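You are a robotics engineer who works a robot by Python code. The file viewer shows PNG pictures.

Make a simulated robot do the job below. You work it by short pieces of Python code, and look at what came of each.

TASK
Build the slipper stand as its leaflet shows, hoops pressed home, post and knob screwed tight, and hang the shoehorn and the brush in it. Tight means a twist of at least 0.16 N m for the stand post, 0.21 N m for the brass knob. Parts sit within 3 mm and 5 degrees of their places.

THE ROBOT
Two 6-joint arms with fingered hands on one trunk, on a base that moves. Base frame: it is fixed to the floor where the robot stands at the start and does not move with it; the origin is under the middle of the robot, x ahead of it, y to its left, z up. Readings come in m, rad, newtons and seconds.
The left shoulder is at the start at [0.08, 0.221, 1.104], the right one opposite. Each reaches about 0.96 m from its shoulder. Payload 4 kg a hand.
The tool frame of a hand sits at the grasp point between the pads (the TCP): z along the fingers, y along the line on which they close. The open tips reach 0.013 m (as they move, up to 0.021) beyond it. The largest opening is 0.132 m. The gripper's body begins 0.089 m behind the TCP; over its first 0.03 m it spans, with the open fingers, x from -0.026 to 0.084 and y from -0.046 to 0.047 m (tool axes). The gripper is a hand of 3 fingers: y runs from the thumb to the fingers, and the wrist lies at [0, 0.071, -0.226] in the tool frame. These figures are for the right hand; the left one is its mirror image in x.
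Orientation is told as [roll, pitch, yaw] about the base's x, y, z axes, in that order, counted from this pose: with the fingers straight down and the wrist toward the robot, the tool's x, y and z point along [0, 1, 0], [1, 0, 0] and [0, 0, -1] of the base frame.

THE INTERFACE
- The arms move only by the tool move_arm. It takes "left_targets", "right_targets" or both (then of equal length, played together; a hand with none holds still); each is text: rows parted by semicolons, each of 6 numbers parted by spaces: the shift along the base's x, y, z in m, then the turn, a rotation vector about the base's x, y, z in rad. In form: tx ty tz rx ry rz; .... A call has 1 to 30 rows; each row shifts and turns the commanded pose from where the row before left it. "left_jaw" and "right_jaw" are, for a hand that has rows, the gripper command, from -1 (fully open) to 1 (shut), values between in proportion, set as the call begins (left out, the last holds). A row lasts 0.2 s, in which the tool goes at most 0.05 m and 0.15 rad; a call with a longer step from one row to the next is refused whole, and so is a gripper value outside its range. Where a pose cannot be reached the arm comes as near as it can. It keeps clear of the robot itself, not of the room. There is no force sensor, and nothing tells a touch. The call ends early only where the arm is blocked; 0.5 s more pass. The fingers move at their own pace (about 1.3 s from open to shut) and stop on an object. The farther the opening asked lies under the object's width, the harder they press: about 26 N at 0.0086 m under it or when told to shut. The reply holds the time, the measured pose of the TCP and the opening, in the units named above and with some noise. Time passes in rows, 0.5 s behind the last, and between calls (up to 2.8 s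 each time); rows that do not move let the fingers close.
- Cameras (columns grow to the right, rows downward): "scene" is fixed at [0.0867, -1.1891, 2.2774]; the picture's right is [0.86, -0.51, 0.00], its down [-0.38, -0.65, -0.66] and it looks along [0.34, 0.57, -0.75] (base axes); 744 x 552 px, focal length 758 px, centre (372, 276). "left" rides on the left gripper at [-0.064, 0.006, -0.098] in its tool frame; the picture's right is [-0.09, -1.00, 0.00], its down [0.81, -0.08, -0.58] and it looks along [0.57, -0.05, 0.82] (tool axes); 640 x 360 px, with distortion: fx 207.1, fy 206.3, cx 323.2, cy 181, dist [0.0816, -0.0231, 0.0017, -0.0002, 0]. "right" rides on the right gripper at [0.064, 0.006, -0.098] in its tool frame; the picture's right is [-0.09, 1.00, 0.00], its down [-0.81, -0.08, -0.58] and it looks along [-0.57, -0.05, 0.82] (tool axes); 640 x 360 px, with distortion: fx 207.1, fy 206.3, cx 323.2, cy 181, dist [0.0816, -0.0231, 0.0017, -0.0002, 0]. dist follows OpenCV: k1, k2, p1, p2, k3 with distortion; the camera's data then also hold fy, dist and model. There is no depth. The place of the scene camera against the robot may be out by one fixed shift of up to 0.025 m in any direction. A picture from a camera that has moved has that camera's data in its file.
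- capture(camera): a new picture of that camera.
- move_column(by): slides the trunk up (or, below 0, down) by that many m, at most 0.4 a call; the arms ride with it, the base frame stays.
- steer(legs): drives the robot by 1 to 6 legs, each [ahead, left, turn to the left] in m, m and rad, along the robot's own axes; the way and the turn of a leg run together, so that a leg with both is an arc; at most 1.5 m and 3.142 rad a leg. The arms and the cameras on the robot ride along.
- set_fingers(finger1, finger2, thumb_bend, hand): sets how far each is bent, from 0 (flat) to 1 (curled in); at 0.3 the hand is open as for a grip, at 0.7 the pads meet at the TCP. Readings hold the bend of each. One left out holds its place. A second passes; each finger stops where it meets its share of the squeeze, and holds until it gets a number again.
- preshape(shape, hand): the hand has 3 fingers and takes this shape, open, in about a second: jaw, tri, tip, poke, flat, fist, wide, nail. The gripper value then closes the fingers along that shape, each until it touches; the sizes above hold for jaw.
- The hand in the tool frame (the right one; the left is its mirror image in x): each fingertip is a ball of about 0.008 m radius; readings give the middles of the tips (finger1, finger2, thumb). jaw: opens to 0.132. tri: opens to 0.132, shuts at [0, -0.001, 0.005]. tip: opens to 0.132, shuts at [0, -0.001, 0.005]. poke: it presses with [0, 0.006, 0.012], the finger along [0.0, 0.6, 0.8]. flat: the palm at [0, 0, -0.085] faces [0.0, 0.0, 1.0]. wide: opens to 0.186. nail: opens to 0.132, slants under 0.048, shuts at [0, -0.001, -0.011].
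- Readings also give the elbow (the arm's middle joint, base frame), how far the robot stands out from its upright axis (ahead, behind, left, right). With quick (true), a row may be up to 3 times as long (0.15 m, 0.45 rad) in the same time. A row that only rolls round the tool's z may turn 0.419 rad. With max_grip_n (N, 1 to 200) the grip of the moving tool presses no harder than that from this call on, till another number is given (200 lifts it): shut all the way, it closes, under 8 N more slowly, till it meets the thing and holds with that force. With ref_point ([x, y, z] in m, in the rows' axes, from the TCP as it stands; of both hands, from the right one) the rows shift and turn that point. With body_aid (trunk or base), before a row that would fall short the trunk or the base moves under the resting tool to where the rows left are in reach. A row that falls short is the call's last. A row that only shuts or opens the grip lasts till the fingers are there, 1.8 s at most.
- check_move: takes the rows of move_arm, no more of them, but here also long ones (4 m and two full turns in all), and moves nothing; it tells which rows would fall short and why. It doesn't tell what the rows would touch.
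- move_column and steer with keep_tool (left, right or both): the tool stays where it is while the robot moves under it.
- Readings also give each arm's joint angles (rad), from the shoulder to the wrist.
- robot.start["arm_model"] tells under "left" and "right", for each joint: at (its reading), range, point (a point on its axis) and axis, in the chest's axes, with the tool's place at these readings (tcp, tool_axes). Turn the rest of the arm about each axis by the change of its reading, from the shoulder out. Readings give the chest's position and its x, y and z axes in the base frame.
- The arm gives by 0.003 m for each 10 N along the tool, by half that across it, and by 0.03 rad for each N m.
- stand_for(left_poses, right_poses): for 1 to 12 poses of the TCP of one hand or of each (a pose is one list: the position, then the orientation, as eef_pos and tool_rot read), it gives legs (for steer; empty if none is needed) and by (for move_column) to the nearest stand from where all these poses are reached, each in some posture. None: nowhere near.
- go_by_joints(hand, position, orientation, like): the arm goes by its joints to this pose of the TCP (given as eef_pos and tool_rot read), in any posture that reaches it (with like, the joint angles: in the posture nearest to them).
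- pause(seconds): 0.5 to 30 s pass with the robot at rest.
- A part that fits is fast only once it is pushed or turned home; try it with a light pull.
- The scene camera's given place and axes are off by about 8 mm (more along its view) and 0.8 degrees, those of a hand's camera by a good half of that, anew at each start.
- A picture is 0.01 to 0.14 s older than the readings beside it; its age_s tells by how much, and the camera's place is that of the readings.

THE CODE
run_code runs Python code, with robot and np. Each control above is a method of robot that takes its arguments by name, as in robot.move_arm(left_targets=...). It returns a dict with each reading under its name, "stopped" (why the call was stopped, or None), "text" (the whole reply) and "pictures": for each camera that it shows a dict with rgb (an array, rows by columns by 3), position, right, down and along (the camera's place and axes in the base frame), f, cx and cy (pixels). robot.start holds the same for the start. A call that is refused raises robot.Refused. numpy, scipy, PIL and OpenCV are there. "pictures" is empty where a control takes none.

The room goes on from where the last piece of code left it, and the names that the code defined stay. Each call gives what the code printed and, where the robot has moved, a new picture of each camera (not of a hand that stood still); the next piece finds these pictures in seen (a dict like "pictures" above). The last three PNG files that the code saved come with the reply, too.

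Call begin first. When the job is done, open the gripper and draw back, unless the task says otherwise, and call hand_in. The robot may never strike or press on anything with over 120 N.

Request:
begin()

```text
The code runs in /workdir/runs/start0.
time: 0.0
left_eef_pos: [0.281, 0.4278, 0.5449]
left_tool_rot: [0.372, -0.341, -0.064]
left_finger_gap: 0.132
left_shape: jaw
left_bend: [0.3, 0.3, 0.3]
left_fingertips: [[-0.0125, 0.0738, 0.0054], [0.0121, 0.0744, 0.0046], [-0.0005, -0.0752, 0.0046]]
left_joint angles: [0.579, -0.408, 0.0, 2.154, -0.48, -1.852, -0.564]
left_elbow: [-0.0164, 0.1573, 0.7426]
right_eef_pos: [0.2686, -0.2072, 1.1534]
right_tool_rot: [0.001, 0.003, 0.001]
right_finger_gap: 0.1319
right_shape: jaw
right_bend: [0.3, 0.3, 0.3]
right_fingertips: [[0.0124, 0.074, 0.0052], [-0.0119, 0.0738, 0.0053], [0.0004, -0.0744, 0.004]]
right_joint angles: [-0.051, 1.344, 0.0, 2.251, -0.035, 1.991, 0.024]
right_elbow: [0.4522, -0.2025, 1.0567]
trunk travel left (down, up): [-0.357, 0.483]
robot x, y, heading: [0.0031, -0.0019, 0.007]
stands out: [0.525, 0.29, 0.447, 0.296]
chest position: [0.003, -0.0004, 1.1044]
chest axes: [[1.0, 0.0, -0.0018], [0.0, 1.0, -0.0001], [0.0018, 0.0001, 1.0]]
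at 0 s; pictures: scene, right, left
```

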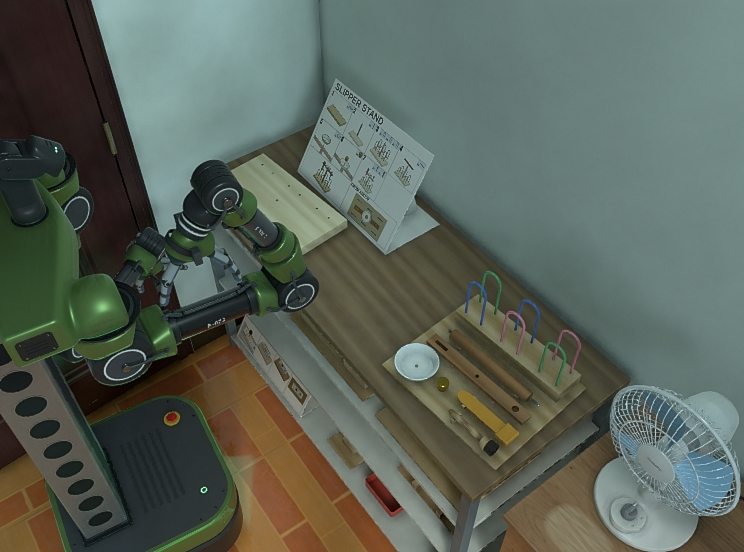

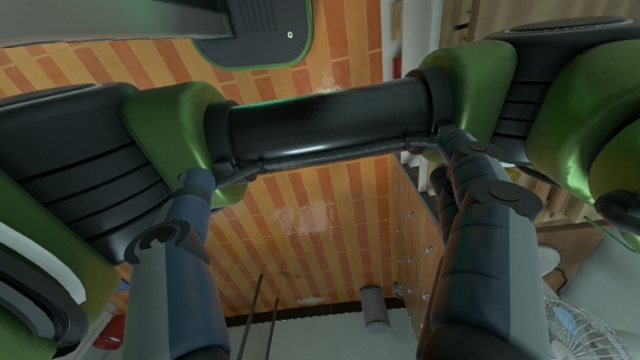

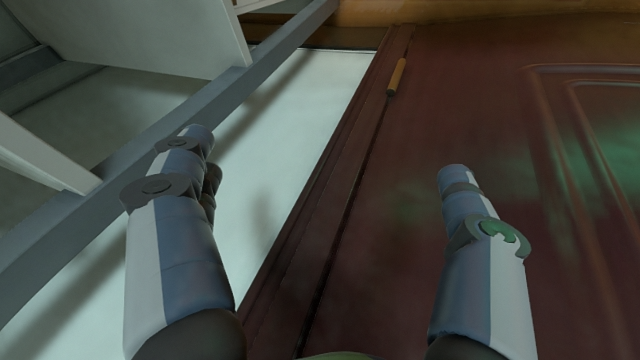

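```python
import cv2, json
from PIL import Image
s=robot.start
for k,v in s.items():
    if k not in('pictures','text'): print(k,v)
for c,p in s['pictures'].items():
    print(c,{k:v for k,v in p.items() if k!='rgb'})
im=Image.fromarray(s['pictures']['scene']['rgb'])
im.crop((220,60,460,270)).resize((1440,1260),Image.LANCZOS).save('a.png')
im.crop((370,250,610,480)).resize((1320,1265),Image.LANCZOS).save('b.png')
```

```text
stopped None
time 0.0
left_eef_pos [0.281, 0.4278, 0.5449]
left_tool_rot [0.372, -0.341, -0.064]
left_finger_gap 0.132
left_shape jaw
left_bend [0.3, 0.3, 0.3]
left_fingertips [[-0.0125, 0.0738, 0.0054], [0.0121, 0.0744, 0.0046], [-0.0005, -0.0752, 0.0046]]
left_joint angles [0.579, -0.408, 0.0, 2.154, -0.48, -1.852, -0.564]
left_elbow [-0.0164, 0.1573, 0.7426]
right_eef_pos [0.2686, -0.2072, 1.1534]
right_tool_rot [0.001, 0.003, 0.001]
right_finger_gap 0.1319
right_shape jaw
right_bend [0.3, 0.3, 0.3]
right_fingertips [[0.0124, 0.074, 0.0052], [-0.0119, 0.0738, 0.0053], [0.0004, -0.0744, 0.004]]
right_joint angles [-0.051, 1.344, 0.0, 2.251, -0.035, 1.991, 0.024]
right_elbow [0.4522, -0.2025, 1.0567]
trunk travel left (down, up) [-0.357, 0.483]
robot x, y, heading [0.0031, -0.0019, 0.007]
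stands out [0.525, 0.29, 0.447, 0.296]
chest position [0.003, -0.0004, 1.1044]
chest axes [[1.0, 0.0, -0.0018], [0.0, 1.0, -0.0001], [0.0018, 0.0001, 1.0]]
arm_model {'left': {'at': [0.5791, -0.40893, 0.0, 2.15409, -0.47997, -1.8511, -0.56392], 'range': [[-1.8675, 1.8675], [-1.15192, 2.16421], [0.0, 0.0], [0.03491, 2.56563], [-2.86234, 2.86234], [-2.00713, 2.00713], [-3.00197, 3.00197]], 'point': [[0.0778, 0.2207, 0.1039], [0.078, 0.2207, 0.0003], [0.0408, 0.1962, -0.103], [-0.017, 0.1582, -0.359], [0.0788, 0.2208, -0.3773], [0.2704, 0.3461, -0.3366], [0.2462, 0.3674, -0.3987]], 'axis': [[-0.0018, -0.0001, 1.0], [0.5473, -0.8369, 0.0009], [0.0, 0.0, 0.0], [0.5473, -0.8369, 0.0009], [-0.8239, -0.539, -0.175], [0.5533, -0.6985, -0.4539], [0.3456, -0.3033, 0.888]], 'slides': [False, False, False, False, False, False, False], 'tcp': [0.28, 0.4282, -0.5581], 'tool_axes': [[-0.0626, 0.9368, 0.3443], [0.9394, -0.0612, 0.3374], [0.3371, 0.3445, -0.8762]]}, 'right': {'at': [-0.05061, 1.34321, 0.0, 2.25182, -0.0356, 1.99142, 0.02409], 'range': [[-1.8675, 1.8675], [-1.15192, 2.16421], [0.0, 0.0], [0.03491, 2.56563], [-2.86234, 2.86234], [-2.00713, 2.00713], [-3.00197, 3.00197]], 'point': [[0.0778, -0.221, 0.1039], [0.078, -0.221, 0.0002], [0.1875, -0.2155, -0.0249], [0.4515, -0.2021, -0.0467], [0.4375, -0.2028, 0.0683], [0.3354, -0.208, 0.2771], [0.2906, -0.208, 0.2234]], 'axis': [[0.0018, 0.0001, -1.0], [0.0505, -0.9987, -0.0001], [0.0, 0.0, 0.0], [0.0505, -0.9987, -0.0001], [-0.439, -0.0223, 0.8982], [0.0186, -0.9997, -0.0157], [-0.6407, 0.0002, -0.7678]], 'slides': [False, False, False, False, False, False, False], 'tcp': [0.2653, -0.2079, 0.0513], 'tool_axes': [[0.0, 1.0, 0.0002], [1.0, 0.0, 0.0027], [0.0027, 0.0002, -1.0]]}}
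scene {'position': array([ 0.0867, -1.1891,  2.2774]), 'right': array([ 0.8611, -0.5084,  0.    ]), 'down': array([-0.3817, -0.6465, -0.6606]), 'along': array([ 0.3358,  0.5688, -0.7508]), 'f': 758.3, 'cx': 372.0, 'cy': 276.0, 'age_s': 0.028}
right {'position': array([ 0.2759, -0.144 ,  1.2528]), 'right': array([ 9.957e-01, -9.240e-02, -9.000e-04]), 'down': array([-0.075 , -0.814 ,  0.5759]), 'along': array([-0.0539, -0.5734, -0.8175]), 'f': 207.1, 'cx': 323.2, 'cy': 181.0, 'fy': 206.3, 'dist': array([ 0.0816, -0.0231,  0.0017, -0.0002,  0.    ]), 'model': 'radial', 'age_s': 0.022}
left {'position': array([0.2592, 0.3353, 0.6117]), 'right': array([-0.9306, -0.0267, -0.365 ]), 'down': array([-0.3141,  0.57  ,  0.7593]), 'along': array([ 0.1878,  0.8212, -0.5388]), 'f': 207.1, 'cx': 323.2, 'cy': 181.0, 'fy': 206.3, 'dist': array([ 0.0816, -0.0231,  0.0017, -0.0002,  0.    ]), 'model': 'radial', 'age_s': 0.038}
at 0 s; pictures: a.png, b.png
```

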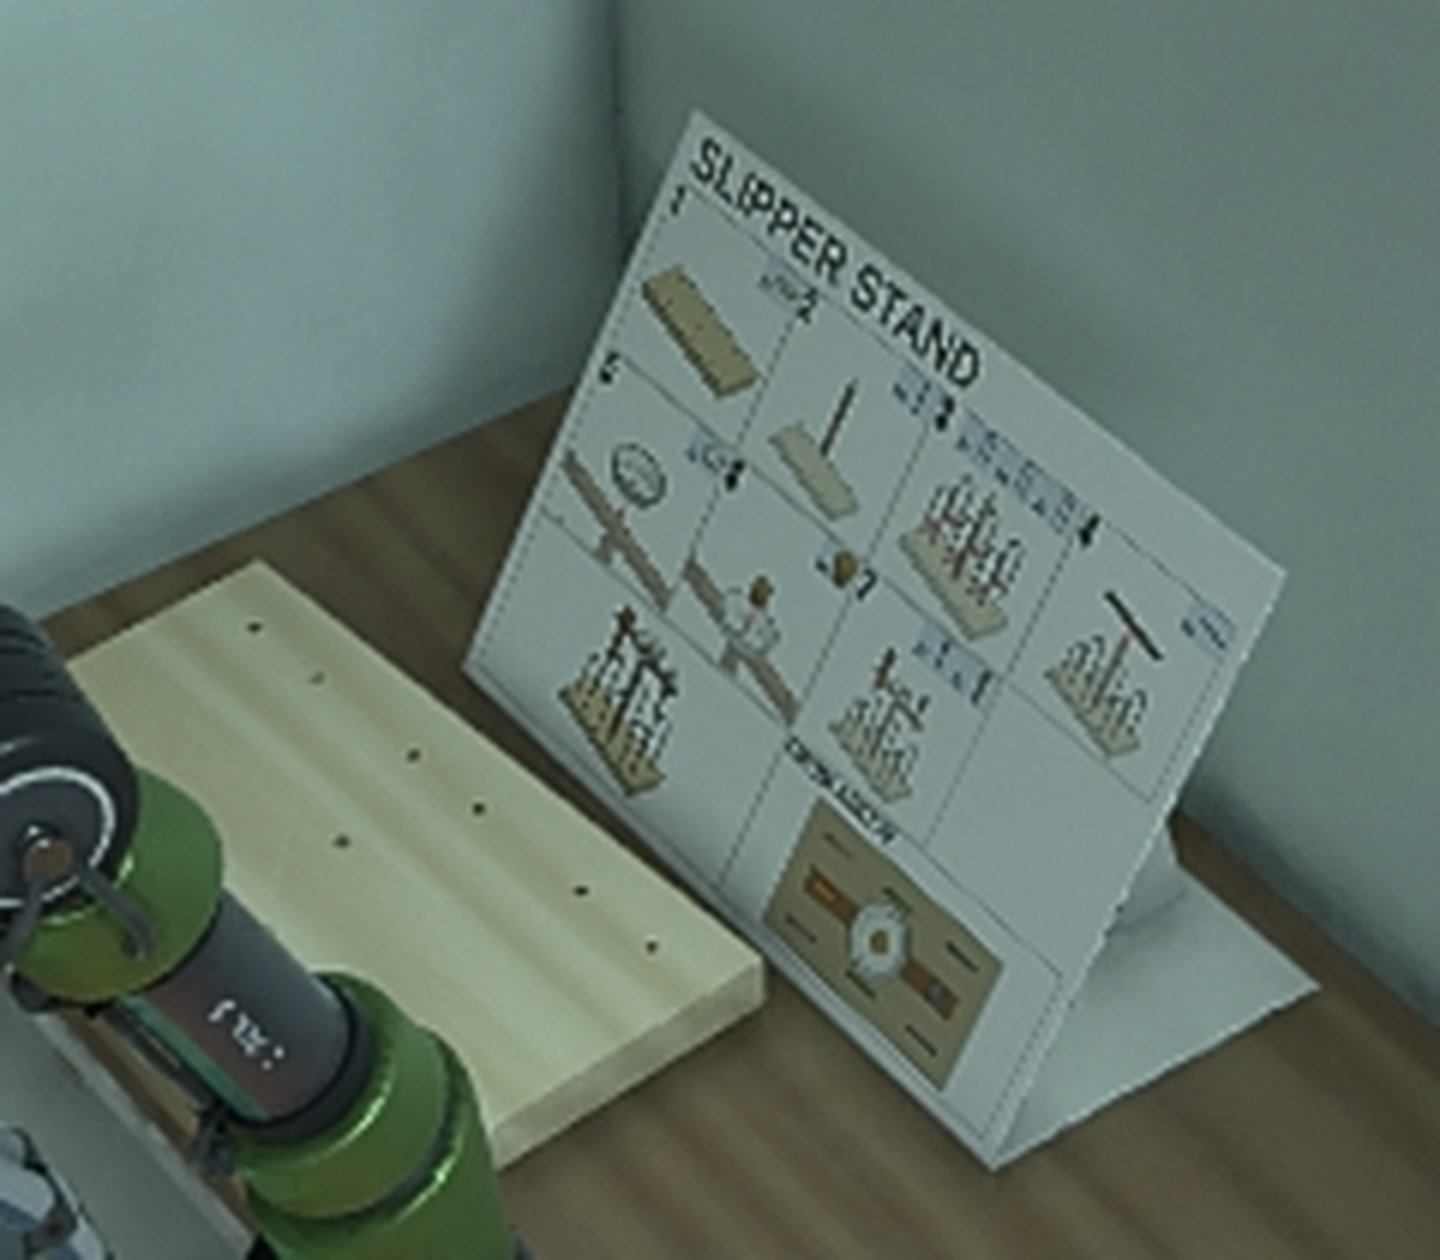

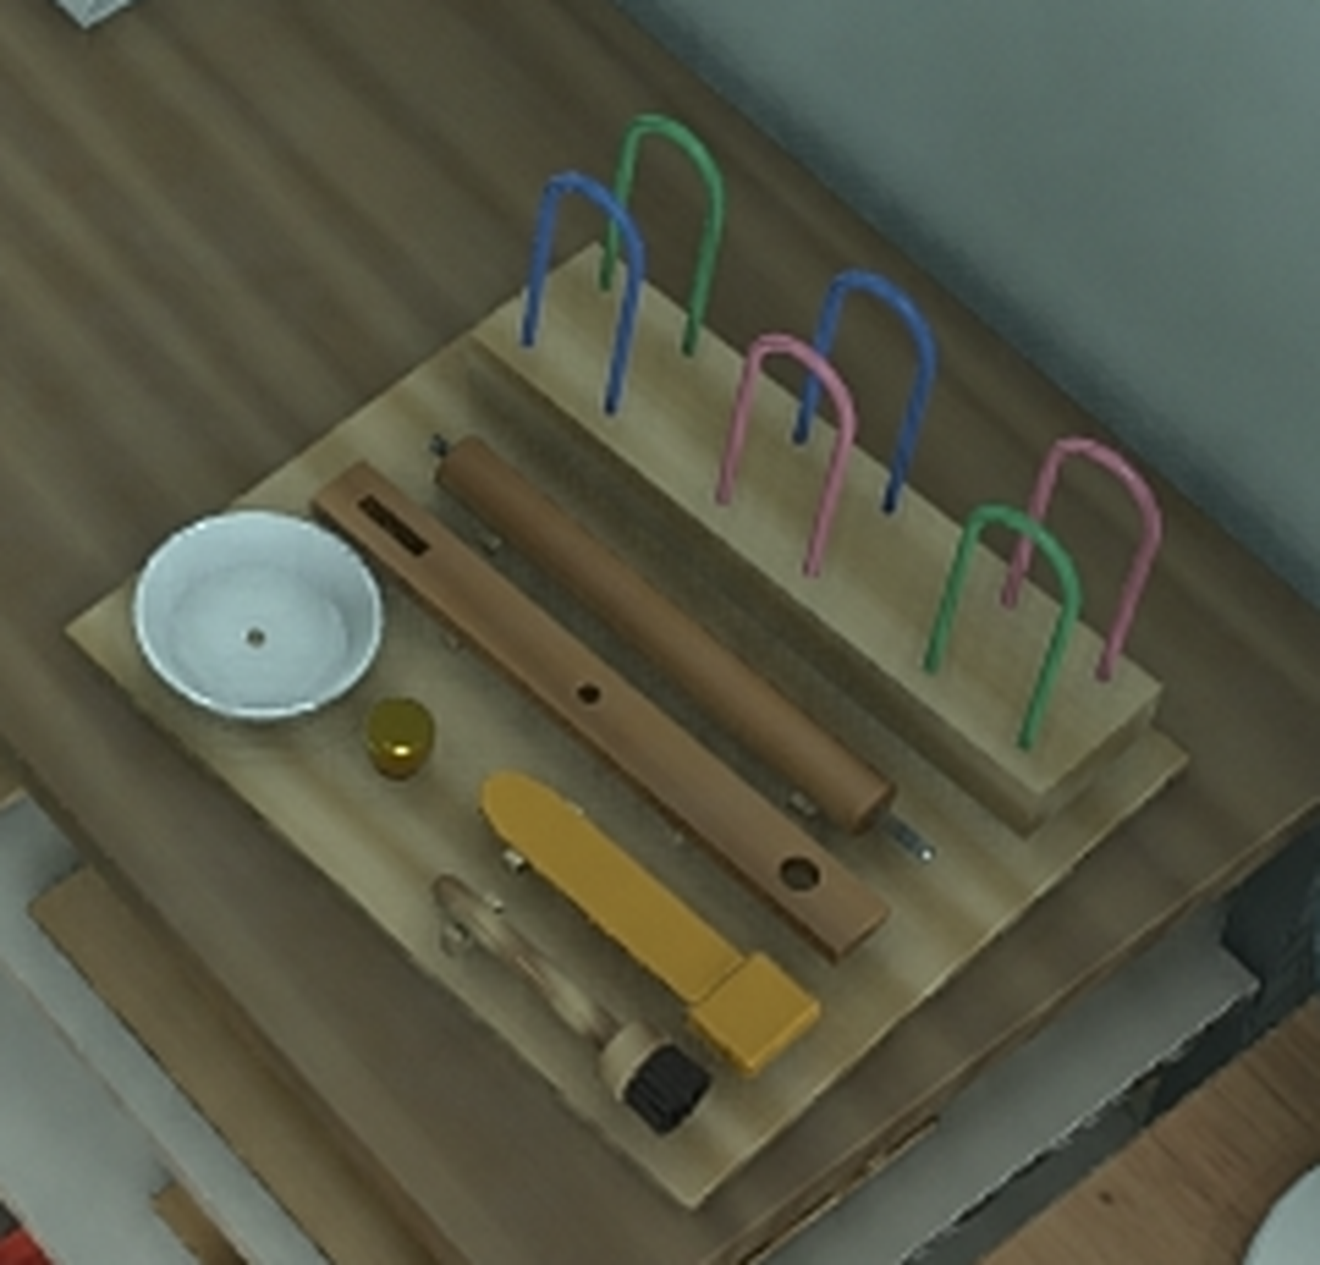

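```python
from scipy.spatial.transform import Rotation as Rot
import time
np.set_printoptions(precision=4,suppress=True,linewidth=160)
R0=np.array([[0,1,0],[1,0,0],[0,0,-1.]])
def rpy2R(r): return Rot.from_euler('xyz',r).as_matrix()@R0
def R2rpy(R): return Rot.from_matrix(R@R0.T).as_euler('xyz')
def Kd(p):
    K=np.array([[p['f'],0,p['cx']],[0,p.get('fy',p['f']),p['cy']],[0,0,1.]])
    d=np.array(p.get('dist',np.zeros(5)),float)
    return K,d
def camR(p):
    M=np.array([p['right'],p['down'],p['along']],float).T
    U,_,Vt=np.linalg.svd(M); return U@Vt
def ray(p,u,v):
    K,d=Kd(p)
    x=cv2.undistortPointsIter(np.array([[[u,v]]],float),K,d,None,None,(cv2.TERM_CRITERIA_COUNT|cv2.TERM_CRITERIA_EPS,50,1e-9))[0,0]
    r=camR(p)@np.array([x[0],x[1],1]); return np.array(p['position'],float),r/np.linalg.norm(r)
def atz(p,u,v,z):
    o,r=ray(p,u,v); return o+r*(z-o[2])/r[2]
def proj(p,X):
    X=np.atleast_2d(np.array(X,float)); K,d=Kd(p)
    Xc=(X-p['position'])@camR(p)
    return cv2.projectPoints(Xc.reshape(-1,1,3),np.zeros(3),np.zeros(3),K,d)[0].reshape(-1,2)
def tri(obs):
    A=np.zeros((3,3));b=np.zeros(3);rs=[]
    for p,u,v in obs:
        o,r=ray(p,u,v);M=np.eye(3)-np.outer(r,r);A+=M;b+=M@o;rs.append((o,M))
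    X=np.linalg.solve(A,b); return X,[round(float(np.linalg.norm(M@(X-o))),4) for o,M in rs]
sc0=s['pictures']['scene']
pts={'tblFR':(471,500),'tblBR':(631,380),'boardBL':(263,154),'boardBR':(347,221),'bowl':(416,363),'knob':(443,386),'leafFR':(386,254),'leafFL':(297,171),'hoopblock':(580,375),'trayFL':(382,364),'trayFR':(496,469)}
for z in (0.7,0.8,0.9):
    print(z)
    for k,v in pts.items(): print('  ',k,atz(sc0,*v,z))
print(proj(sc0,[s['right_eef_pos'],s['right_elbow'],s['left_eef_pos']]))
print(atz(sc0,232,340,0))
import os; print(os.listdir('.'))
```

```text
0.7
   tblFR [ 0.6462 -0.6697  0.7   ]
   tblBR [ 1.1696 -0.6145  0.7   ]
   boardBL [0.756  0.6365 0.7   ]
   boardBR [0.8388 0.2303 0.7   ]
   bowl [ 0.7394 -0.3014  0.7   ]
   knob [ 0.7595 -0.3927  0.7   ]
   leafFR [0.8689 0.0575 0.7   ]
   leafFL [0.8128 0.5063 0.7   ]
   hoopblock [ 1.0708 -0.539   0.7   ]
   trayFL [ 0.6641 -0.2605  0.7   ]
   trayFR [ 0.7381 -0.6378  0.7   ]
0.8
   tblFR [ 0.6107 -0.7026  0.8   ]
   tblBR [ 1.1009 -0.6509  0.8   ]
   boardBL [0.7135 0.5208 0.8   ]
   boardBR [0.7911 0.1403 0.8   ]
   bowl [ 0.698  -0.3577  0.8   ]
   knob [ 0.7168 -0.4432  0.8   ]
   leafFR [ 0.8193 -0.0215  0.8   ]
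   leafFL [0.7668 0.3988 0.8   ]
   hoopblock [ 1.0084 -0.5802  0.8   ]
   trayFL [ 0.6275 -0.3194  0.8   ]
   trayFR [ 0.6968 -0.6728  0.8   ]
0.9
   tblFR [ 0.5752 -0.7355  0.9   ]
   tblBR [ 1.0323 -0.6873  0.9   ]
   boardBL [0.6711 0.405  0.9   ]
   boardBR [0.7434 0.0504 0.9   ]
   bowl [ 0.6566 -0.414   0.9   ]
   knob [ 0.6742 -0.4937  0.9   ]
   leafFR [ 0.7697 -0.1005  0.9   ]
   leafFL [0.7208 0.2913 0.9   ]
   hoopblock [ 0.946  -0.6214  0.9   ]
   trayFL [ 0.5909 -0.3783  0.9   ]
   trayFR [ 0.6555 -0.7077  0.9   ]
[[194.5061 295.8083]
 [283.4714 289.7339]
 [154.7947 284.2652]]
[0.4951 0.5281 0.    ]
['now.json', '.link', '.new', 'a.png', '.mark', '.shown', 'printed.txt', 'pics', 'b.png']
at 0 s; pictures: none, as the robot has not moved
```

```python
AM=s['arm_model']
from scipy.optimize import least_squares
def rotv(a,t):
    a=np.asarray(a,float);n=np.linalg.norm(a)
    if n<1e-9: return np.eye(3)
    x,y,z=a/n;K=np.array([[0,-z,y],[z,0,-x],[-y,x,0]])
    return np.eye(3)+np.sin(t)*K+(1-np.cos(t))*K@K
def orth(M):
    U,_,Vt=np.linalg.svd(M);return U@Vt
def fkc(h,q):
    m=AM[h];R=np.eye(3);t=np.zeros(3);P=[];Ax=[]
    for i in range(7):
        p=np.array(m['point'][i]);P.append(R@p+t);Ax.append(R@np.array(m['axis'][i]))
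        Ri=rotv(m['axis'][i],q[i]-m['at'][i]);t=t+R@(p-Ri@p);R=R@Ri
    return R@np.array(m['tcp'])+t,R@orth(np.array(m['tool_axes']).T),np.array(P),np.array(Ax)
IDX=[0,1,3,4,5,6]
def ikc(h,p,R,q0,it=60):
    q=np.array(q0,float);rg=np.array(AM[h]['range'])
    for k in range(it):
        pp,RR,P,Ax=fkc(h,q)
        e=np.r_[p-pp,0.3*Rot.from_matrix(R@RR.T).as_rotvec()]
        if np.linalg.norm(e)<1e-5:break
        J=np.array([np.r_[np.cross(Ax[i],pp-P[i]),0.3*Ax[i]] for i in IDX]).T
        dq=J.T@np.linalg.solve(J@J.T+1e-4*np.eye(6),e)
        dq*=min(1,0.4/np.abs(dq).max())
        q[IDX]+=dq;q=np.clip(q,rg[:,0],rg[:,1])
    return q,np.linalg.norm(e)
ST=dict(s)
def upd(r):
    global ST
    ST={**ST,**{k:v for k,v in r.items()}}
    if r.get('stopped'): print('STOPPED',r['stopped'])
    return r
def chest():
    return np.array(ST['chest position']),orth(np.array(ST['chest axes']).T)
def ik(h,p,R,q0=None,ch=None):
    c,C=ch if ch is not None else chest()
    if q0 is None:q0=ST[h+'_joint angles']
    return ikc(h,C.T@(np.array(p)-c),C.T@R,q0)
def ikall(h,p,R,ch=None):
    out=[]
    for j5 in(-2,0,2):
      for j6 in(-1,1):
        for j7 in(-2,0,2):
            q,e=ik(h,p,R,[0,0.5,0,1.2,j5,j6,j7],ch)
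            if e<1e-3 and not any(np.abs(q-o).max()<0.05 for o in out): out.append(q)
    return out
def pose(h): return np.array(ST[h+'_eef_pos']),rpy2R(ST[h+'_tool_rot'])
def show(*hs):
    for h in hs or('left','right'):
        print(h,'p',ST[h+'_eef_pos'],'rpy',ST[h+'_tool_rot'],'gap',ST[h+'_finger_gap'],'q',ST[h+'_joint angles'],'elb',ST[h+'_elbow'])
    print('t',ST['time'],'base',ST['robot x, y, heading'],'chest',ST['chest position'])
r=upd(robot.move_column(by=0.35));print(r['text'])
```

```text
time: 4.8
left_eef_pos: [0.2833, 0.4281, 0.8932]
left_tool_rot: [0.373, -0.339, -0.065]
left_finger_gap: 0.132
left_shape: jaw
left_bend: [0.3, 0.3, 0.3]
left_fingertips: [[-0.0125, 0.0738, 0.0054], [0.0121, 0.0744, 0.0046], [-0.0005, -0.0752, 0.0046]]
left_joint angles: [0.578, -0.408, 0.0, 2.159, -0.482, -1.857, -0.565]
left_elbow: [-0.0168, 0.1593, 1.0918]
right_eef_pos: [0.2701, -0.2084, 1.5031]
right_tool_rot: [0.001, 0.003, 0.001]
right_finger_gap: 0.1319
right_shape: jaw
right_bend: [0.3, 0.3, 0.3]
right_fingertips: [[0.0124, 0.074, 0.0052], [-0.0119, 0.0738, 0.0053], [0.0004, -0.0744, 0.004]]
right_joint angles: [-0.049, 1.349, 0.0, 2.246, -0.035, 1.99, 0.023]
right_elbow: [0.4559, -0.2024, 1.4072]
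trunk travel left (down, up): [-0.707, 0.133]
robot x, y, heading: [0.0031, -0.0019, 0.007]
stands out: [0.526, 0.29, 0.447, 0.296]
chest position: [0.0029, -0.0005, 1.4511]
chest axes: [[1.0, 0.0, -0.0018], [0.0, 1.0, -0.0001], [0.0018, 0.0001, 1.0]]
at 5 s; pictures: scene, right, left
```

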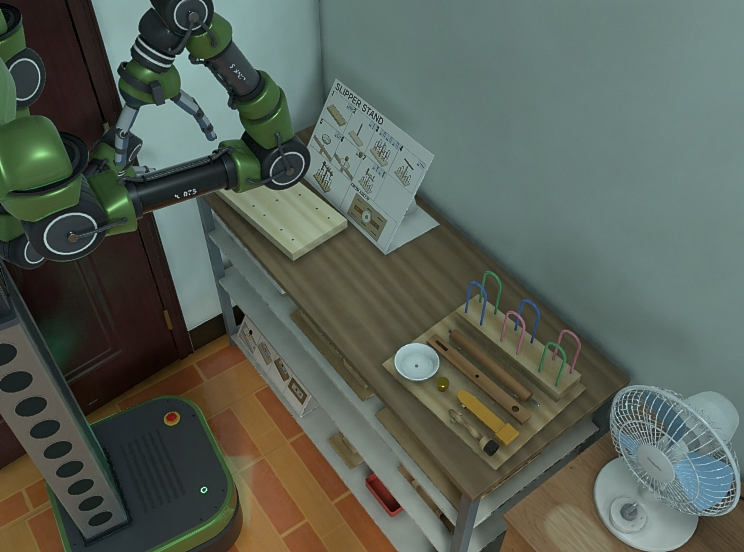

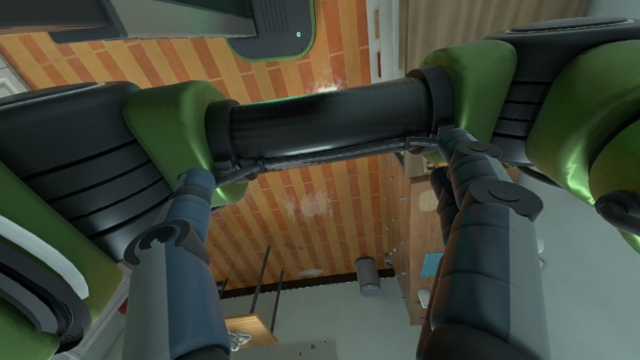

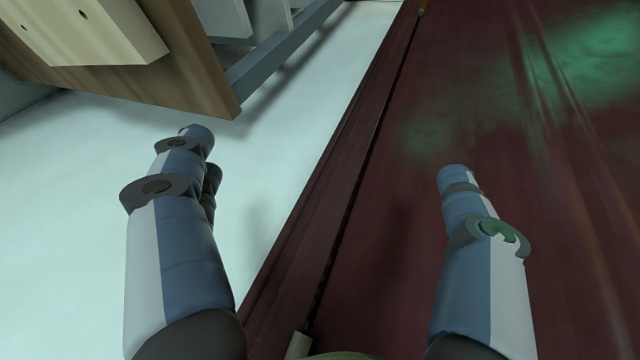

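```python
for h,p in(('right',[0.55,-0.2,1.1]),('left',[0.55,0.25,1.1]),('right',[0.6,-0.3,0.9])):
    print(h,p)
    for yaw in range(-180,180,45):
        print(' ',yaw,[np.round(q[IDX],2).tolist() for q in ikall(h,p,rpy2R([0,0,np.radians(yaw)]))])
```

```text
right [0.55, -0.2, 1.1]
  -180 []
  -135 [[0.07, 0.32, 2.05, -2.62, 1.83, -0.58], [0.07, 0.32, 2.05, 0.52, -1.83, 2.57]]
  -90 []
  -45 []
  0 []
  45 []
  90 []
  135 [[-0.17, 0.33, 2.03, -0.58, -1.86, -2.5], [-0.17, 0.33, 2.03, 2.56, 1.86, 0.64]]
left [0.55, 0.25, 1.1]
  -180 []
  -135 [[-0.05, 0.32, 2.05, -0.51, -1.82, -2.58], [-0.05, 0.32, 2.05, 2.63, 1.82, 0.56]]
  -90 []
  -45 []
  0 []
  45 []
  90 []
  135 [[0.19, 0.33, 2.03, -2.55, 1.86, -0.65], [0.19, 0.33, 2.03, 0.59, -1.86, 2.49]]
right [0.6, -0.3, 0.9]
  -180 [[0.17, 0.2, 1.58, 0.12, -1.09, 2.95]]
  -135 [[0.27, 0.29, 1.46, -2.54, 1.39, -1.05], [0.27, 0.29, 1.46, 0.6, -1.39, 2.09]]
  -90 [[0.28, 0.45, 1.22, 0.69, -1.83, 1.42], [0.28, 0.45, 1.22, -2.45, 1.83, -1.72]]
  -45 []
  0 []
  45 []
  90 [[0.02, 0.38, 1.32, -0.7, -1.66, -1.67], [0.02, 0.38, 1.32, 2.44, 1.66, 1.47]]
  135 [[0.06, 0.24, 1.52, -0.47, -1.24, -2.38], [0.06, 0.24, 1.52, 2.67, 1.24, 0.76]]
at 5 s; pictures: none, as the robot has not moved
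```

```python
CAM={}
for h in('left','right'):
    p=s['pictures'][h];Rt=rpy2R(s[h+'_tool_rot']);pt=np.array(s[h+'_eef_pos'])
    CAM[h]=(Rt.T@(p['position']-pt),Rt.T@camR(p));print(h,CAM[h])
def lookpose(h,cp,tg,roll):
    cp=np.array(cp,float);a=np.array(tg)-cp;a/=np.linalg.norm(a)
    rt=np.cross(a,[0,0,1.]) if abs(a[2])<0.999 else np.array([0,-1.,0]);rt/=np.linalg.norm(rt);dn=np.cross(a,rt)
    Rc=np.array([rt,dn,a]).T@rotv([0,0,1],np.radians(roll))
    Rt=Rc@CAM[h][1].T
    return cp-Rt@CAM[h][0],Rt
for roll in range(-180,180,30):
    p,R=lookpose('right',[0.5,-0.1,1.25],[0.75,0.0,0.85],roll)
    print(roll,p,R[:,2],[np.round(q[IDX],2).tolist() for q in ikall('right',p,R)])
```

```text
left (array([-0.0625,  0.0074, -0.0976]), array([[-0.0926,  0.8138,  0.5737],
       [-0.9957, -0.0759, -0.0531],
       [ 0.0003, -0.5762,  0.8173]]))
right (array([ 0.0633,  0.0071, -0.0994]), array([[-0.0934, -0.8134, -0.5742],
       [ 0.9956, -0.0776, -0.052 ],
       [-0.0022, -0.5765,  0.8171]]))
-180 [ 0.5576 -0.0784  1.1493] [-0.0196 -0.0102 -0.9998] []
-150 [ 0.5566 -0.0758  1.1493] [-0.0681  0.2812 -0.9572] []
-120 [ 0.5568 -0.0731  1.1501] [ 0.0151  0.5426 -0.8399] []
-90 [ 0.5581 -0.0711  1.1515] [ 0.2078  0.7041 -0.679 ] []
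-60 [ 0.5603 -0.0703  1.153 ] [ 0.4584  0.7223 -0.5179] []
-30 [ 0.5627 -0.0708  1.1544] [ 0.6996  0.5923 -0.3996] [[0.07, 0.13, 2.12, 1.1, -1.9, 0.59], [0.07, 0.13, 2.12, -2.04, 1.9, -2.56]]
0 [ 0.5647 -0.0727  1.1551] [ 0.8669  0.3491 -0.3559] [[-0.02, -0.06, 2.25, -2.11, 1.42, -2.23], [-0.02, -0.06, 2.25, 1.03, -1.42, 0.91]]
30 [ 0.5657 -0.0753  1.1551] [ 0.9154  0.0577 -0.3984] [[-0.23, -0.16, 2.31, -2.46, 0.91, -1.71], [-0.23, -0.16, 2.31, 0.68, -0.91, 1.44]]
60 [ 0.5655 -0.078   1.1543] [ 0.8321 -0.2037 -0.5158] [[-0.47, -0.11, 2.3, -0.15, -0.75, 2.41]]
90 [ 0.5641 -0.08    1.153 ] [ 0.6394 -0.3651 -0.6766] [[-0.6, 0.06, 2.21, 2.41, 1.06, -0.02]]
120 [ 0.5619 -0.0808  1.1514] [ 0.3889 -0.3834 -0.8377] [[-0.62, 0.26, 2.08, -0.93, -1.45, -2.79], [-0.62, 0.26, 2.08, 2.21, 1.45, 0.35]]
150 [ 0.5595 -0.0803  1.15  ] [ 0.1477 -0.2534 -0.956 ] [[-0.55, 0.44, 1.93, -0.97, -1.82, -2.51], [-0.55, 0.44, 1.93, 2.17, 1.82, 0.63]]
at 5 s; pictures: none, as the robot has not moved
```

```python
PICS={}
def goj(h,p,R,like=None):
    kw={} if like is None else {'like':[float(x) for x in like]}
    r=upd(robot.go_by_joints(hand=h,position=[float(x) for x in p],orientation=[float(x) for x in R2rpy(R)],**kw));return r
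def cap(h,name=None):
    r=upd(robot.capture(camera=h));p=dict(r['pictures'][h]);p['h']=h
    if h!='scene': p['tp'],p['tR']=pose(h)
    if name:PICS[name]=p
    return p
def save(p,fn='a.png',box=None,k=2,marks=None):
    im=Image.fromarray(np.asarray(p['rgb'] if isinstance(p,dict) else p).astype(np.uint8))
    if box is None:box=(0,0,im.width,im.height)
    im=im.crop(box);im=im.resize((int(im.width*k),int(im.height*k)),Image.BICUBIC)
    a=np.array(im)
    if marks is not None:
        for u,v in marks:
            x=int(round((u+0.5-box[0])*k-0.5));y=int(round((v+0.5-box[1])*k-0.5))
            if abs(x)<1e4 and abs(y)<1e4: cv2.drawMarker(a,(x,y),(255,0,0),cv2.MARKER_CROSS,9,1)
    Image.fromarray(a).save(fn)
p,R=lookpose('right',[0.5,-0.1,1.25],[0.75,0.0,0.85],0)
r=goj('right',p,R,[-0.02,-0.06,0,2.25,1.03,-1.42,0.91]);show()
a=cap('right','ov1');save(a)
r=robot.capture(camera='right');print(r.keys())
```

```text
Traceback (most recent call last):
  File "code6", line 22, in <module>
    r=goj('right',p,R,[-0.02,-0.06,0,2.25,1.03,-1.42,0.91]);show()
  File "code6", line 5, in goj
    r=upd(robot.go_by_joints(hand=h,position=[float(x) for x in p],orientation=[float(x) for x in R2rpy(R)],**kw));return r
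          ~~~~~~~~~~~~~~~~~~^^^^^^^^^^^^^^^^^^^^^^^^^^^^^^^^^^^^^^^^^^^^^^^^^^^^^^^^^^^^^^^^^^^^^^^^^^^^^^^^^^^^^
Refused: it found no way there; nothing moved
at 5 s; pictures: scene
```

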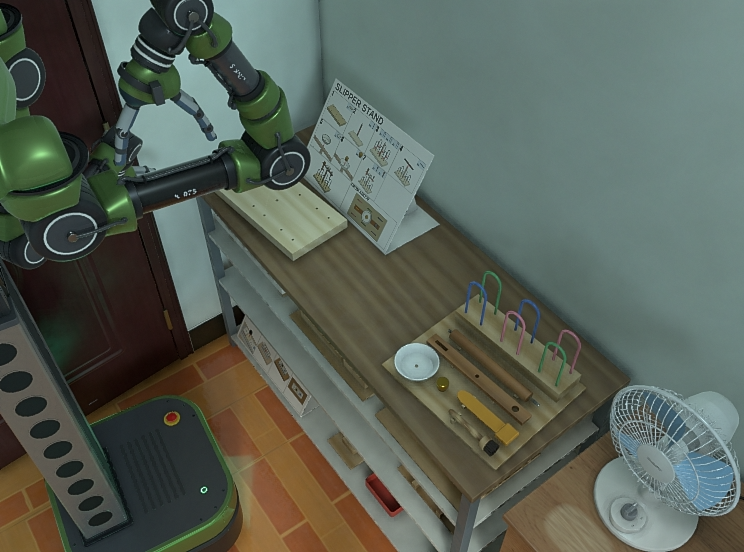

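```python
def fk(h,q,ch=None):
    c,C=ch if ch is not None else chest();p,R,P,A=fkc(h,q);return c+C@p,C@R,c+P@C.T
def q7(q): return np.array(q,float) if len(q)==7 else np.array([q[0],q[1],0,*q[2:]],float)
def gojq(h,q1,n=1,dry=False):
    q0=np.array(ST[h+'_joint angles']);q1=q7(q1)
    for i in range(1,n+1):
        q=q0+(q1-q0)*i/n;p,R,P=fk(h,q)
        if dry: print(p,R[:,2],'elb',P[3],'wr',P[5])
        else: goj(h,p,R,q)
q1,e=ik('right',p,R,q7([-0.02,-0.06,2.25,1.03,-1.42,0.91]))
gojq('right',q1,8,True)
gojq('right',q1,4);show()
a=cap('right','ov1');save(a)
r=robot.capture(camera='right');print(r.keys())
```

```text
[ 0.2014 -0.2495  1.5357] [-0.5484 -0.1856 -0.8154] elb [ 0.441  -0.2053  1.341 ] wr [ 0.3839 -0.2079  1.6802]
[ 0.1987 -0.2919  1.6123] [-0.8505 -0.406  -0.3345] elb [ 0.4162 -0.2077  1.2796] wr [ 0.4193 -0.2076  1.6236]
[ 0.2745 -0.3176  1.6844] [-0.7773 -0.579   0.2461] elb [ 0.381  -0.2103  1.2234] wr [ 0.4442 -0.208   1.5616]
[ 0.4076 -0.3131  1.7025] [-0.357  -0.6321  0.6877] elb [ 0.3366 -0.213   1.1744] wr [ 0.4579 -0.209   1.4963]
[ 0.5491 -0.2744  1.639 ] [ 0.2345 -0.5285  0.8159] elb [ 0.2842 -0.2155  1.1339] wr [ 0.46   -0.2104  1.4295]
[ 0.6433 -0.2091  1.5001] [ 0.752  -0.2826  0.5955] elb [ 0.2255 -0.2178  1.1032] wr [ 0.4504 -0.2121  1.3635]
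[ 0.6509 -0.1345  1.3223] [0.9894 0.0414 0.139 ] elb [ 0.1624 -0.2197  1.0832] wr [ 0.4293 -0.214   1.3001]
[ 0.5647 -0.0727  1.1551] [ 0.8669  0.3491 -0.3559] elb [ 0.0967 -0.2212  1.0746] wr [ 0.3975 -0.2159  1.2415]
Traceback (most recent call last):
  File "code7", line 13, in <module>
    gojq('right',q1,4);show()
    ~~~~^^^^^^^^^^^^^^
  File "code7", line 10, in gojq
    else: goj(h,p,R,q)
          ~~~^^^^^^^^^
  File "code6", line 5, in goj
    r=upd(robot.go_by_joints(hand=h,position=[float(x) for x in p],orientation=[float(x) for x in R2rpy(R)],**kw));return r
          ~~~~~~~~~~~~~~~~~~^^^^^^^^^^^^^^^^^^^^^^^^^^^^^^^^^^^^^^^^^^^^^^^^^^^^^^^^^^^^^^^^^^^^^^^^^^^^^^^^^^^^^
Refused: it found no way there; nothing moved
at 5 s; pictures: scene
```

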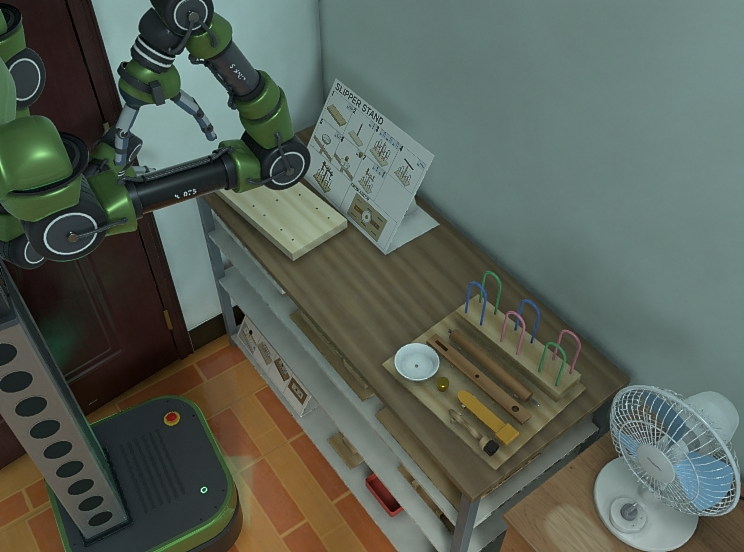

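```python
CMD={h:pose(h) for h in('left','right')}
def sync(h): CMD[h]=pose(h)
def mkrows(start,poses,ds=0.04,da=0.13):
    rows=[];p0,Ra=start
    for p1,Rb in poses:
        d=np.array(p1)-p0;w=Rot.from_matrix(Rb@Ra.T).as_rotvec()
        n=max(1,int(np.ceil(max(np.linalg.norm(d)/ds,np.linalg.norm(w)/da)-1e-9)))
        rows+=[np.r_[d/n,w/n]]*n;p0,Ra=np.array(p1),Rb
    return rows
def txt(rows): return '; '.join(' '.join('%.6f'%x for x in r) for r in rows)
def jposes(h,qs,step=0.06):
    q0=np.array(ST[h+'_joint angles']);out=[]
    for q1 in qs:
        q1=q7(q1);n=max(1,int(np.ceil(np.abs(q1-q0).max()/step)))
        out+=[fk(h,q0+(q1-q0)*i/n)[:2] for i in range(1,n+1)];q0=q1
    return out
ps=jposes('right',[[-0.05,1.1,1.9,-0.035,1.5,0.02]],0.05)
rows=mkrows(CMD['right'],ps,0.049,0.149);print(len(rows))
print(robot.check_move(right_targets=txt(rows))['text'])
```

```text
10
every row is in reach
right fingertips at the last pose, as now bent (base frame): [[0.314, -0.194, 1.539], [0.314, -0.218, 1.54], [0.245, -0.204, 1.672]]
at 5 s; pictures: scene
```

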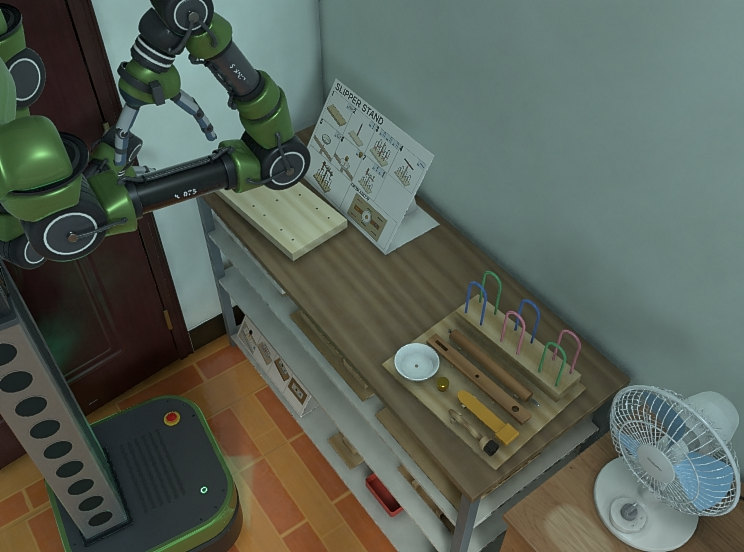

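```python
def runrows(h,rows,jaw=None,grip=None,verbose=False,**kw):
    r=None
    for i in range(0,len(rows),30):
        ch=rows[i:i+30];a={h+'_targets':txt(ch)}
        if jaw is not None:a[h+'_jaw']=float(jaw)
        if grip is not None:a['max_grip_n']=float(grip)
        r=upd(robot.move_arm(**a,**kw))
        p,R=CMD[h]
        for x in ch: p=p+x[:3];R=Rot.from_rotvec(x[3:]).as_matrix()@R
        CMD[h]=(p,R)
        if verbose:print(r['text'])
        if r.get('stopped'):
            sync(h);print(r['text'].split('left_eef')[0]);return r
    return r
def err(h):
    p,R=pose(h);return p-CMD[h][0],Rot.from_matrix(R@CMD[h][1].T).as_rotvec()
def mvp(h,poses,ds=0.04,da=0.13,**kw): return runrows(h,mkrows(CMD[h],poses,ds,da),**kw)
r=runrows('right',rows,verbose=True);print(err('right'))
ps=jposes('right',[[-0.05,0.3,1.9,-0.035,-1.0,0.02]],0.03)
print(np.array([p for p,R in ps])[::8])
rows=mkrows(CMD['right'],ps[1::2],0.049,0.149);print(len(rows))
r=runrows('right',rows);show('right');print(err('right'))
```

```text
time: 8.0
left_eef_pos: [0.2809, 0.4288, 0.8948]
left_tool_rot: [0.375, -0.34, -0.064]
left_finger_gap: 0.132
left_shape: jaw
left_bend: [0.3, 0.3, 0.3]
left_fingertips: [[-0.0125, 0.0738, 0.0054], [0.0121, 0.0744, 0.0046], [-0.0005, -0.0752, 0.0046]]
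left_joint angles: [0.579, -0.41, 0.0, 2.162, -0.482, -1.859, -0.569]
left_elbow: [-0.0174, 0.1556, 1.0898]
right_eef_pos: [0.2863, -0.2052, 1.6083]
right_tool_rot: [-0.054, 1.082, -0.032]
right_finger_gap: 0.1319
right_shape: jaw
right_bend: [0.3, 0.3, 0.3]
right_fingertips: [[0.0124, 0.074, 0.0052], [-0.0119, 0.0738, 0.0053], [0.0004, -0.0744, 0.004]]
right_joint angles: [-0.045, 1.108, 0.0, 1.901, -0.035, 1.494, 0.021]
right_elbow: [0.4315, -0.2044, 1.3158]
right joints allow a turn about the tool's z of: [1.571, -1.571]
trunk travel left (down, up): [-0.707, 0.133]
robot x, y, heading: [0.0031, -0.0019, 0.007]
stands out: [0.565, 0.29, 0.447, 0.295]
chest position: [0.0032, -0.0005, 1.4511]
chest axes: [[1.0, 0.0, -0.002], [0.0, 1.0, -0.0001], [0.002, 0.0001, 1.0]]
(array([0.0011, 0.    , 0.0029]), array([-0.0008, -0.0025, -0.0038]))
[[ 0.2842 -0.2063  1.6131]
 [ 0.2988 -0.2052  1.653 ]
 [ 0.3337 -0.2036  1.688 ]
 [ 0.3864 -0.2016  1.7114]
 [ 0.4524 -0.1994  1.7177]
 [ 0.5259 -0.1971  1.7028]
 [ 0.5999 -0.195   1.6649]
 [ 0.6671 -0.1934  1.6042]
 [ 0.7207 -0.1924  1.5233]
 [ 0.7548 -0.1923  1.4269]
 [ 0.7654 -0.1933  1.3209]]
42
right p [0.7623, -0.1941, 1.283] rpy [-3.122, -1.231, -3.137] gap 0.1319 q [-0.047, 0.298, 0.0, 1.904, -0.03, -0.99, 0.019] elb [0.2251, -0.2127, 1.1023]
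t 18.2 base [0.0031, -0.0019, 0.007] chest [0.0026, -0.0005, 1.4511]
(array([-0.0005, -0.0002,  0.0028]), array([ 0.0031, -0.0122,  0.0011]))
at 18 s; pictures: scene, right
```

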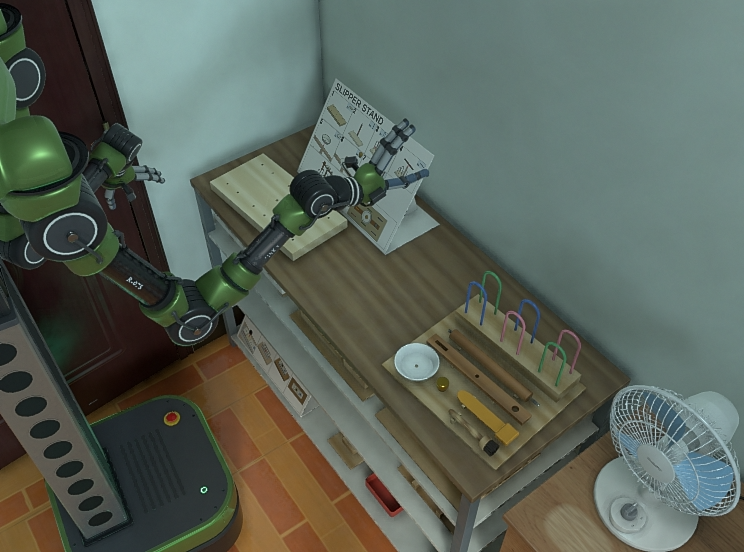

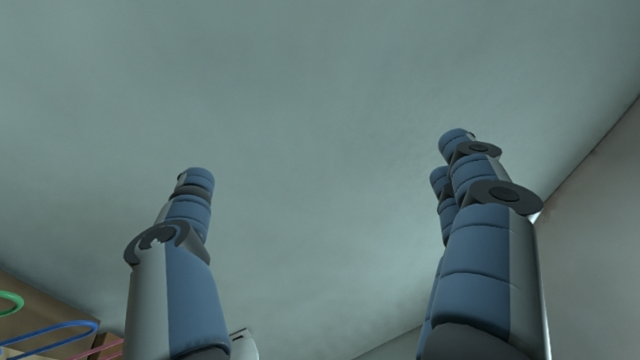

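```python
def thin(start,ps,ds,da):
    out=[];last=start
    for i,(p,R) in enumerate(ps):
        if i==len(ps)-1: out.append((p,R));break
        pn,Rn=ps[i+1]
        if np.linalg.norm(pn-last[0])>ds or Rot.from_matrix(Rn@last[1].T).magnitude()>da:
            out.append((p,R));last=(p,R)
    return out
def mvj(h,p,R,seed=None,zmin=None,ds=0.045,da=0.14,dry=False,**kw):
    q0=np.array(ST[h+'_joint angles'])
    q1,e=ik(h,p,R,q0 if seed is None else q7(seed))
    if e>1e-3: raise Exception('no ik %s %s'%(e,q1))
    ps=jposes(h,[q1],0.01)
    pa,Ra=fk(h,q0)[:2];dp=CMD[h][0]-pa;dw=Rot.from_matrix(CMD[h][1]@Ra.T).as_rotvec();n=len(ps)
    ps=[(a+dp*(1-(i+1)/n),Rot.from_rotvec(dw*(1-(i+1)/n)).as_matrix()@b) for i,(a,b) in enumerate(ps)]
    ps[-1]=(np.array(p,float),R)
    A=np.array([a for a,b in ps])
    if dry: print('q1',q1,'\n',A[::max(1,n//8)]);return
    if zmin is not None and A[:,2].min()<zmin: raise Exception('too low %s'%A[:,2].min())
    return runrows(h,mkrows(CMD[h],thin(CMD[h],ps,ds,da),0.0499,0.1499),**kw)
p,R=lookpose('right',[0.5,-0.1,1.25],[0.75,0.0,0.85],0)
mvj('right',p,R,[-0.02,-0.06,2.25,1.03,-1.42,0.91],zmin=1.1);show('right');print(err('right'))
a=cap('right','ov1');save(a)
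```

```text
right p [0.5648, -0.0736, 1.1574] rpy [1.206, -0.085, -1.158] gap 0.1319 q [-0.016, -0.059, 0.0, 2.253, 1.026, -1.419, 0.916] elb [0.0968, -0.2228, 1.0729]
t 21.4 base [0.0031, -0.0019, 0.007] chest [0.0017, -0.0001, 1.4513]
(array([ 0.0001, -0.0009,  0.0023]), array([ 0.0017,  0.0002, -0.0031]))
at 21 s; pictures: scene, right, a.png
```

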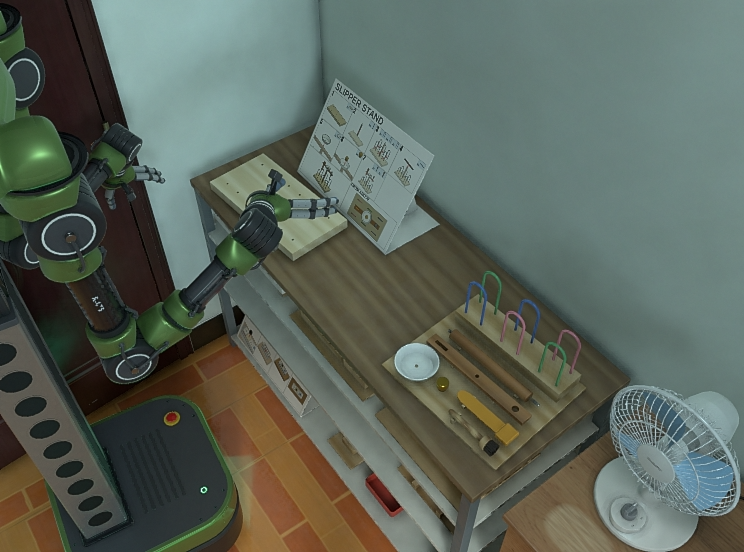

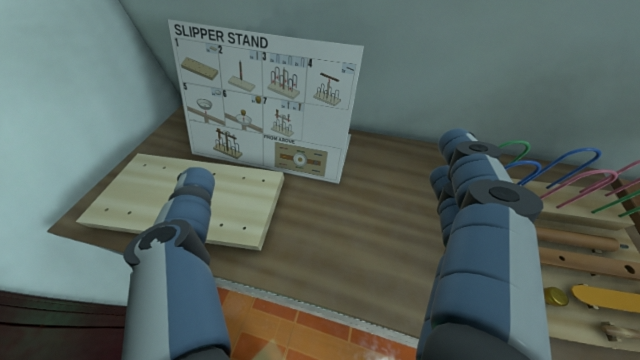

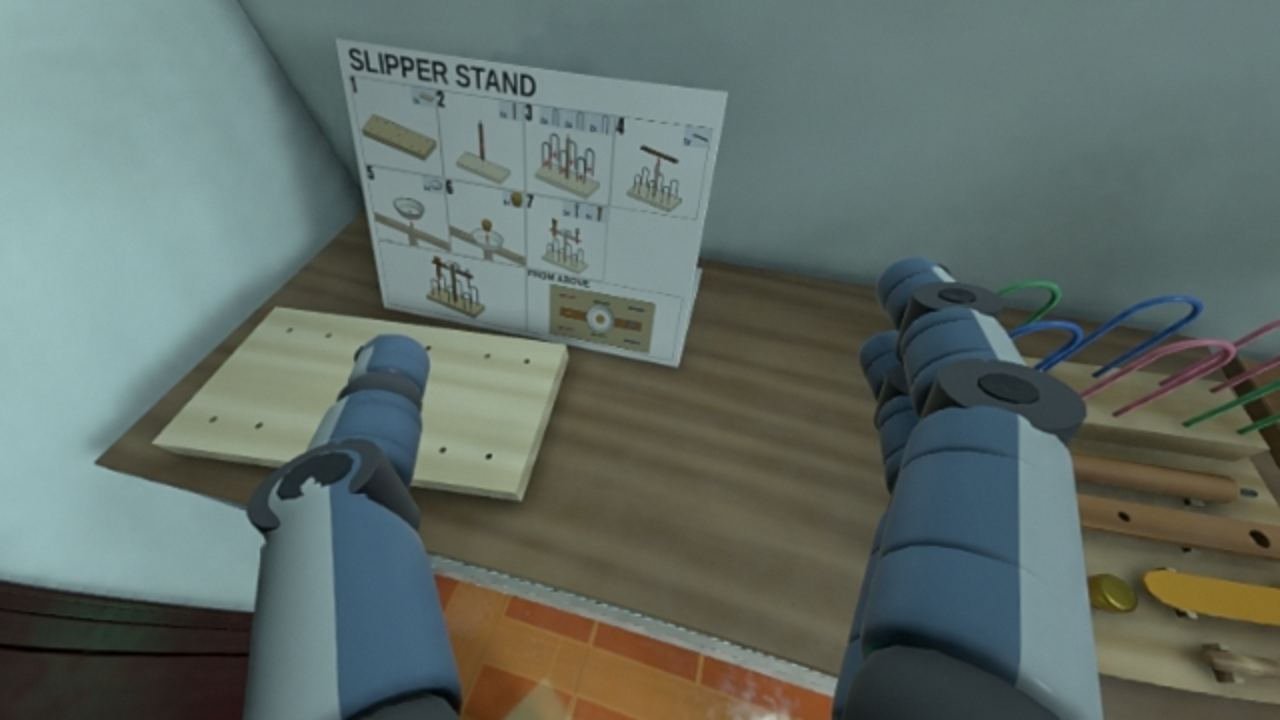

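```python
sc=cap('scene','sc1');a=PICS['ov1']
for k,(u1,u2) in {'boardBL':((263,154),(137.5,153.5)),'boardBR':((347,221),(283.5,172.5)),'boardFL':((209,182),(76,221)),'tblFL':((191,180),(47,231)),'leafTL':((335.5,78),(168,19.5)),'leafTR':((434,155),(363.5,45.5)),'leafBR':((385.5,254.5),(339,183)),'leafBL':((297,171),(192,153)),'knob':((442.5,383),(556,296))}.items():
    print(k,tri([(sc,*u1),(a,*u2)]))
```

```text
boardBL (array([0.6508, 0.3814, 0.9122]), [0.0141, 0.0141])
boardBR (array([0.7768, 0.126 , 0.8075]), [0.0101, 0.0101])
boardFL (array([0.4892, 0.3549, 0.9071]), [0.0065, 0.0065])
tblFL (array([0.4571, 0.417 , 0.8811]), [0.0067, 0.0067])
leafTL (array([0.9277, 0.453 , 1.0387]), [0.0082, 0.0082])
leafTR (array([0.971 , 0.0027, 1.0511]), [0.0045, 0.0045])
leafBR (array([ 0.8104, -0.0222,  0.7916]), [0.0101, 0.0101])
leafBL (array([1.0044, 0.9542, 0.2841]), [0.0006, 0.0006])
knob (array([ 0.7003, -0.4522,  0.8292]), [0.007, 0.007])
at 21 s; pictures: none, as the robot has not moved
```

```python
Lc=np.array([0.865,0.21,0.92]);Ln=np.array([-0.86,-0.1,0.5]);Ln/=np.linalg.norm(Ln)
p,R=lookpose('right',Lc+0.28*Ln,Lc,0)
print(p,R[:,2],ikall('right',p,R))
mvj('right',p,R,zmin=0.95);show('right');print(err('right'))
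a=cap('right','lf1');save(a,k=2.5)
```

```text
[0.728  0.1954 1.0056] [0.989  0.1172 0.0906] [array([-0.6371,  0.5811,  0.    ,  0.5919, -0.4207,  0.4414,  1.8271]), array([-0.6371,  0.5809,  0.    ,  0.5925,  2.72  , -0.4411, -1.3136])]
right p [0.7254, 0.1966, 1.0074] rpy [1.659, -0.095, -1.462] gap 0.1319 q [-0.642, 0.553, 0.0, 0.649, 2.712, -0.41, -1.299] elb [0.2637, -0.0835, 1.1547]
t 24.5 base [0.0031, -0.0019, 0.007] chest [0.0038, 0.0017, 1.4553]
(array([-0.0026,  0.0012,  0.0018]), array([-0.002 ,  0.0027, -0.0009]))
at 25 s; pictures: scene, right, a.png
```

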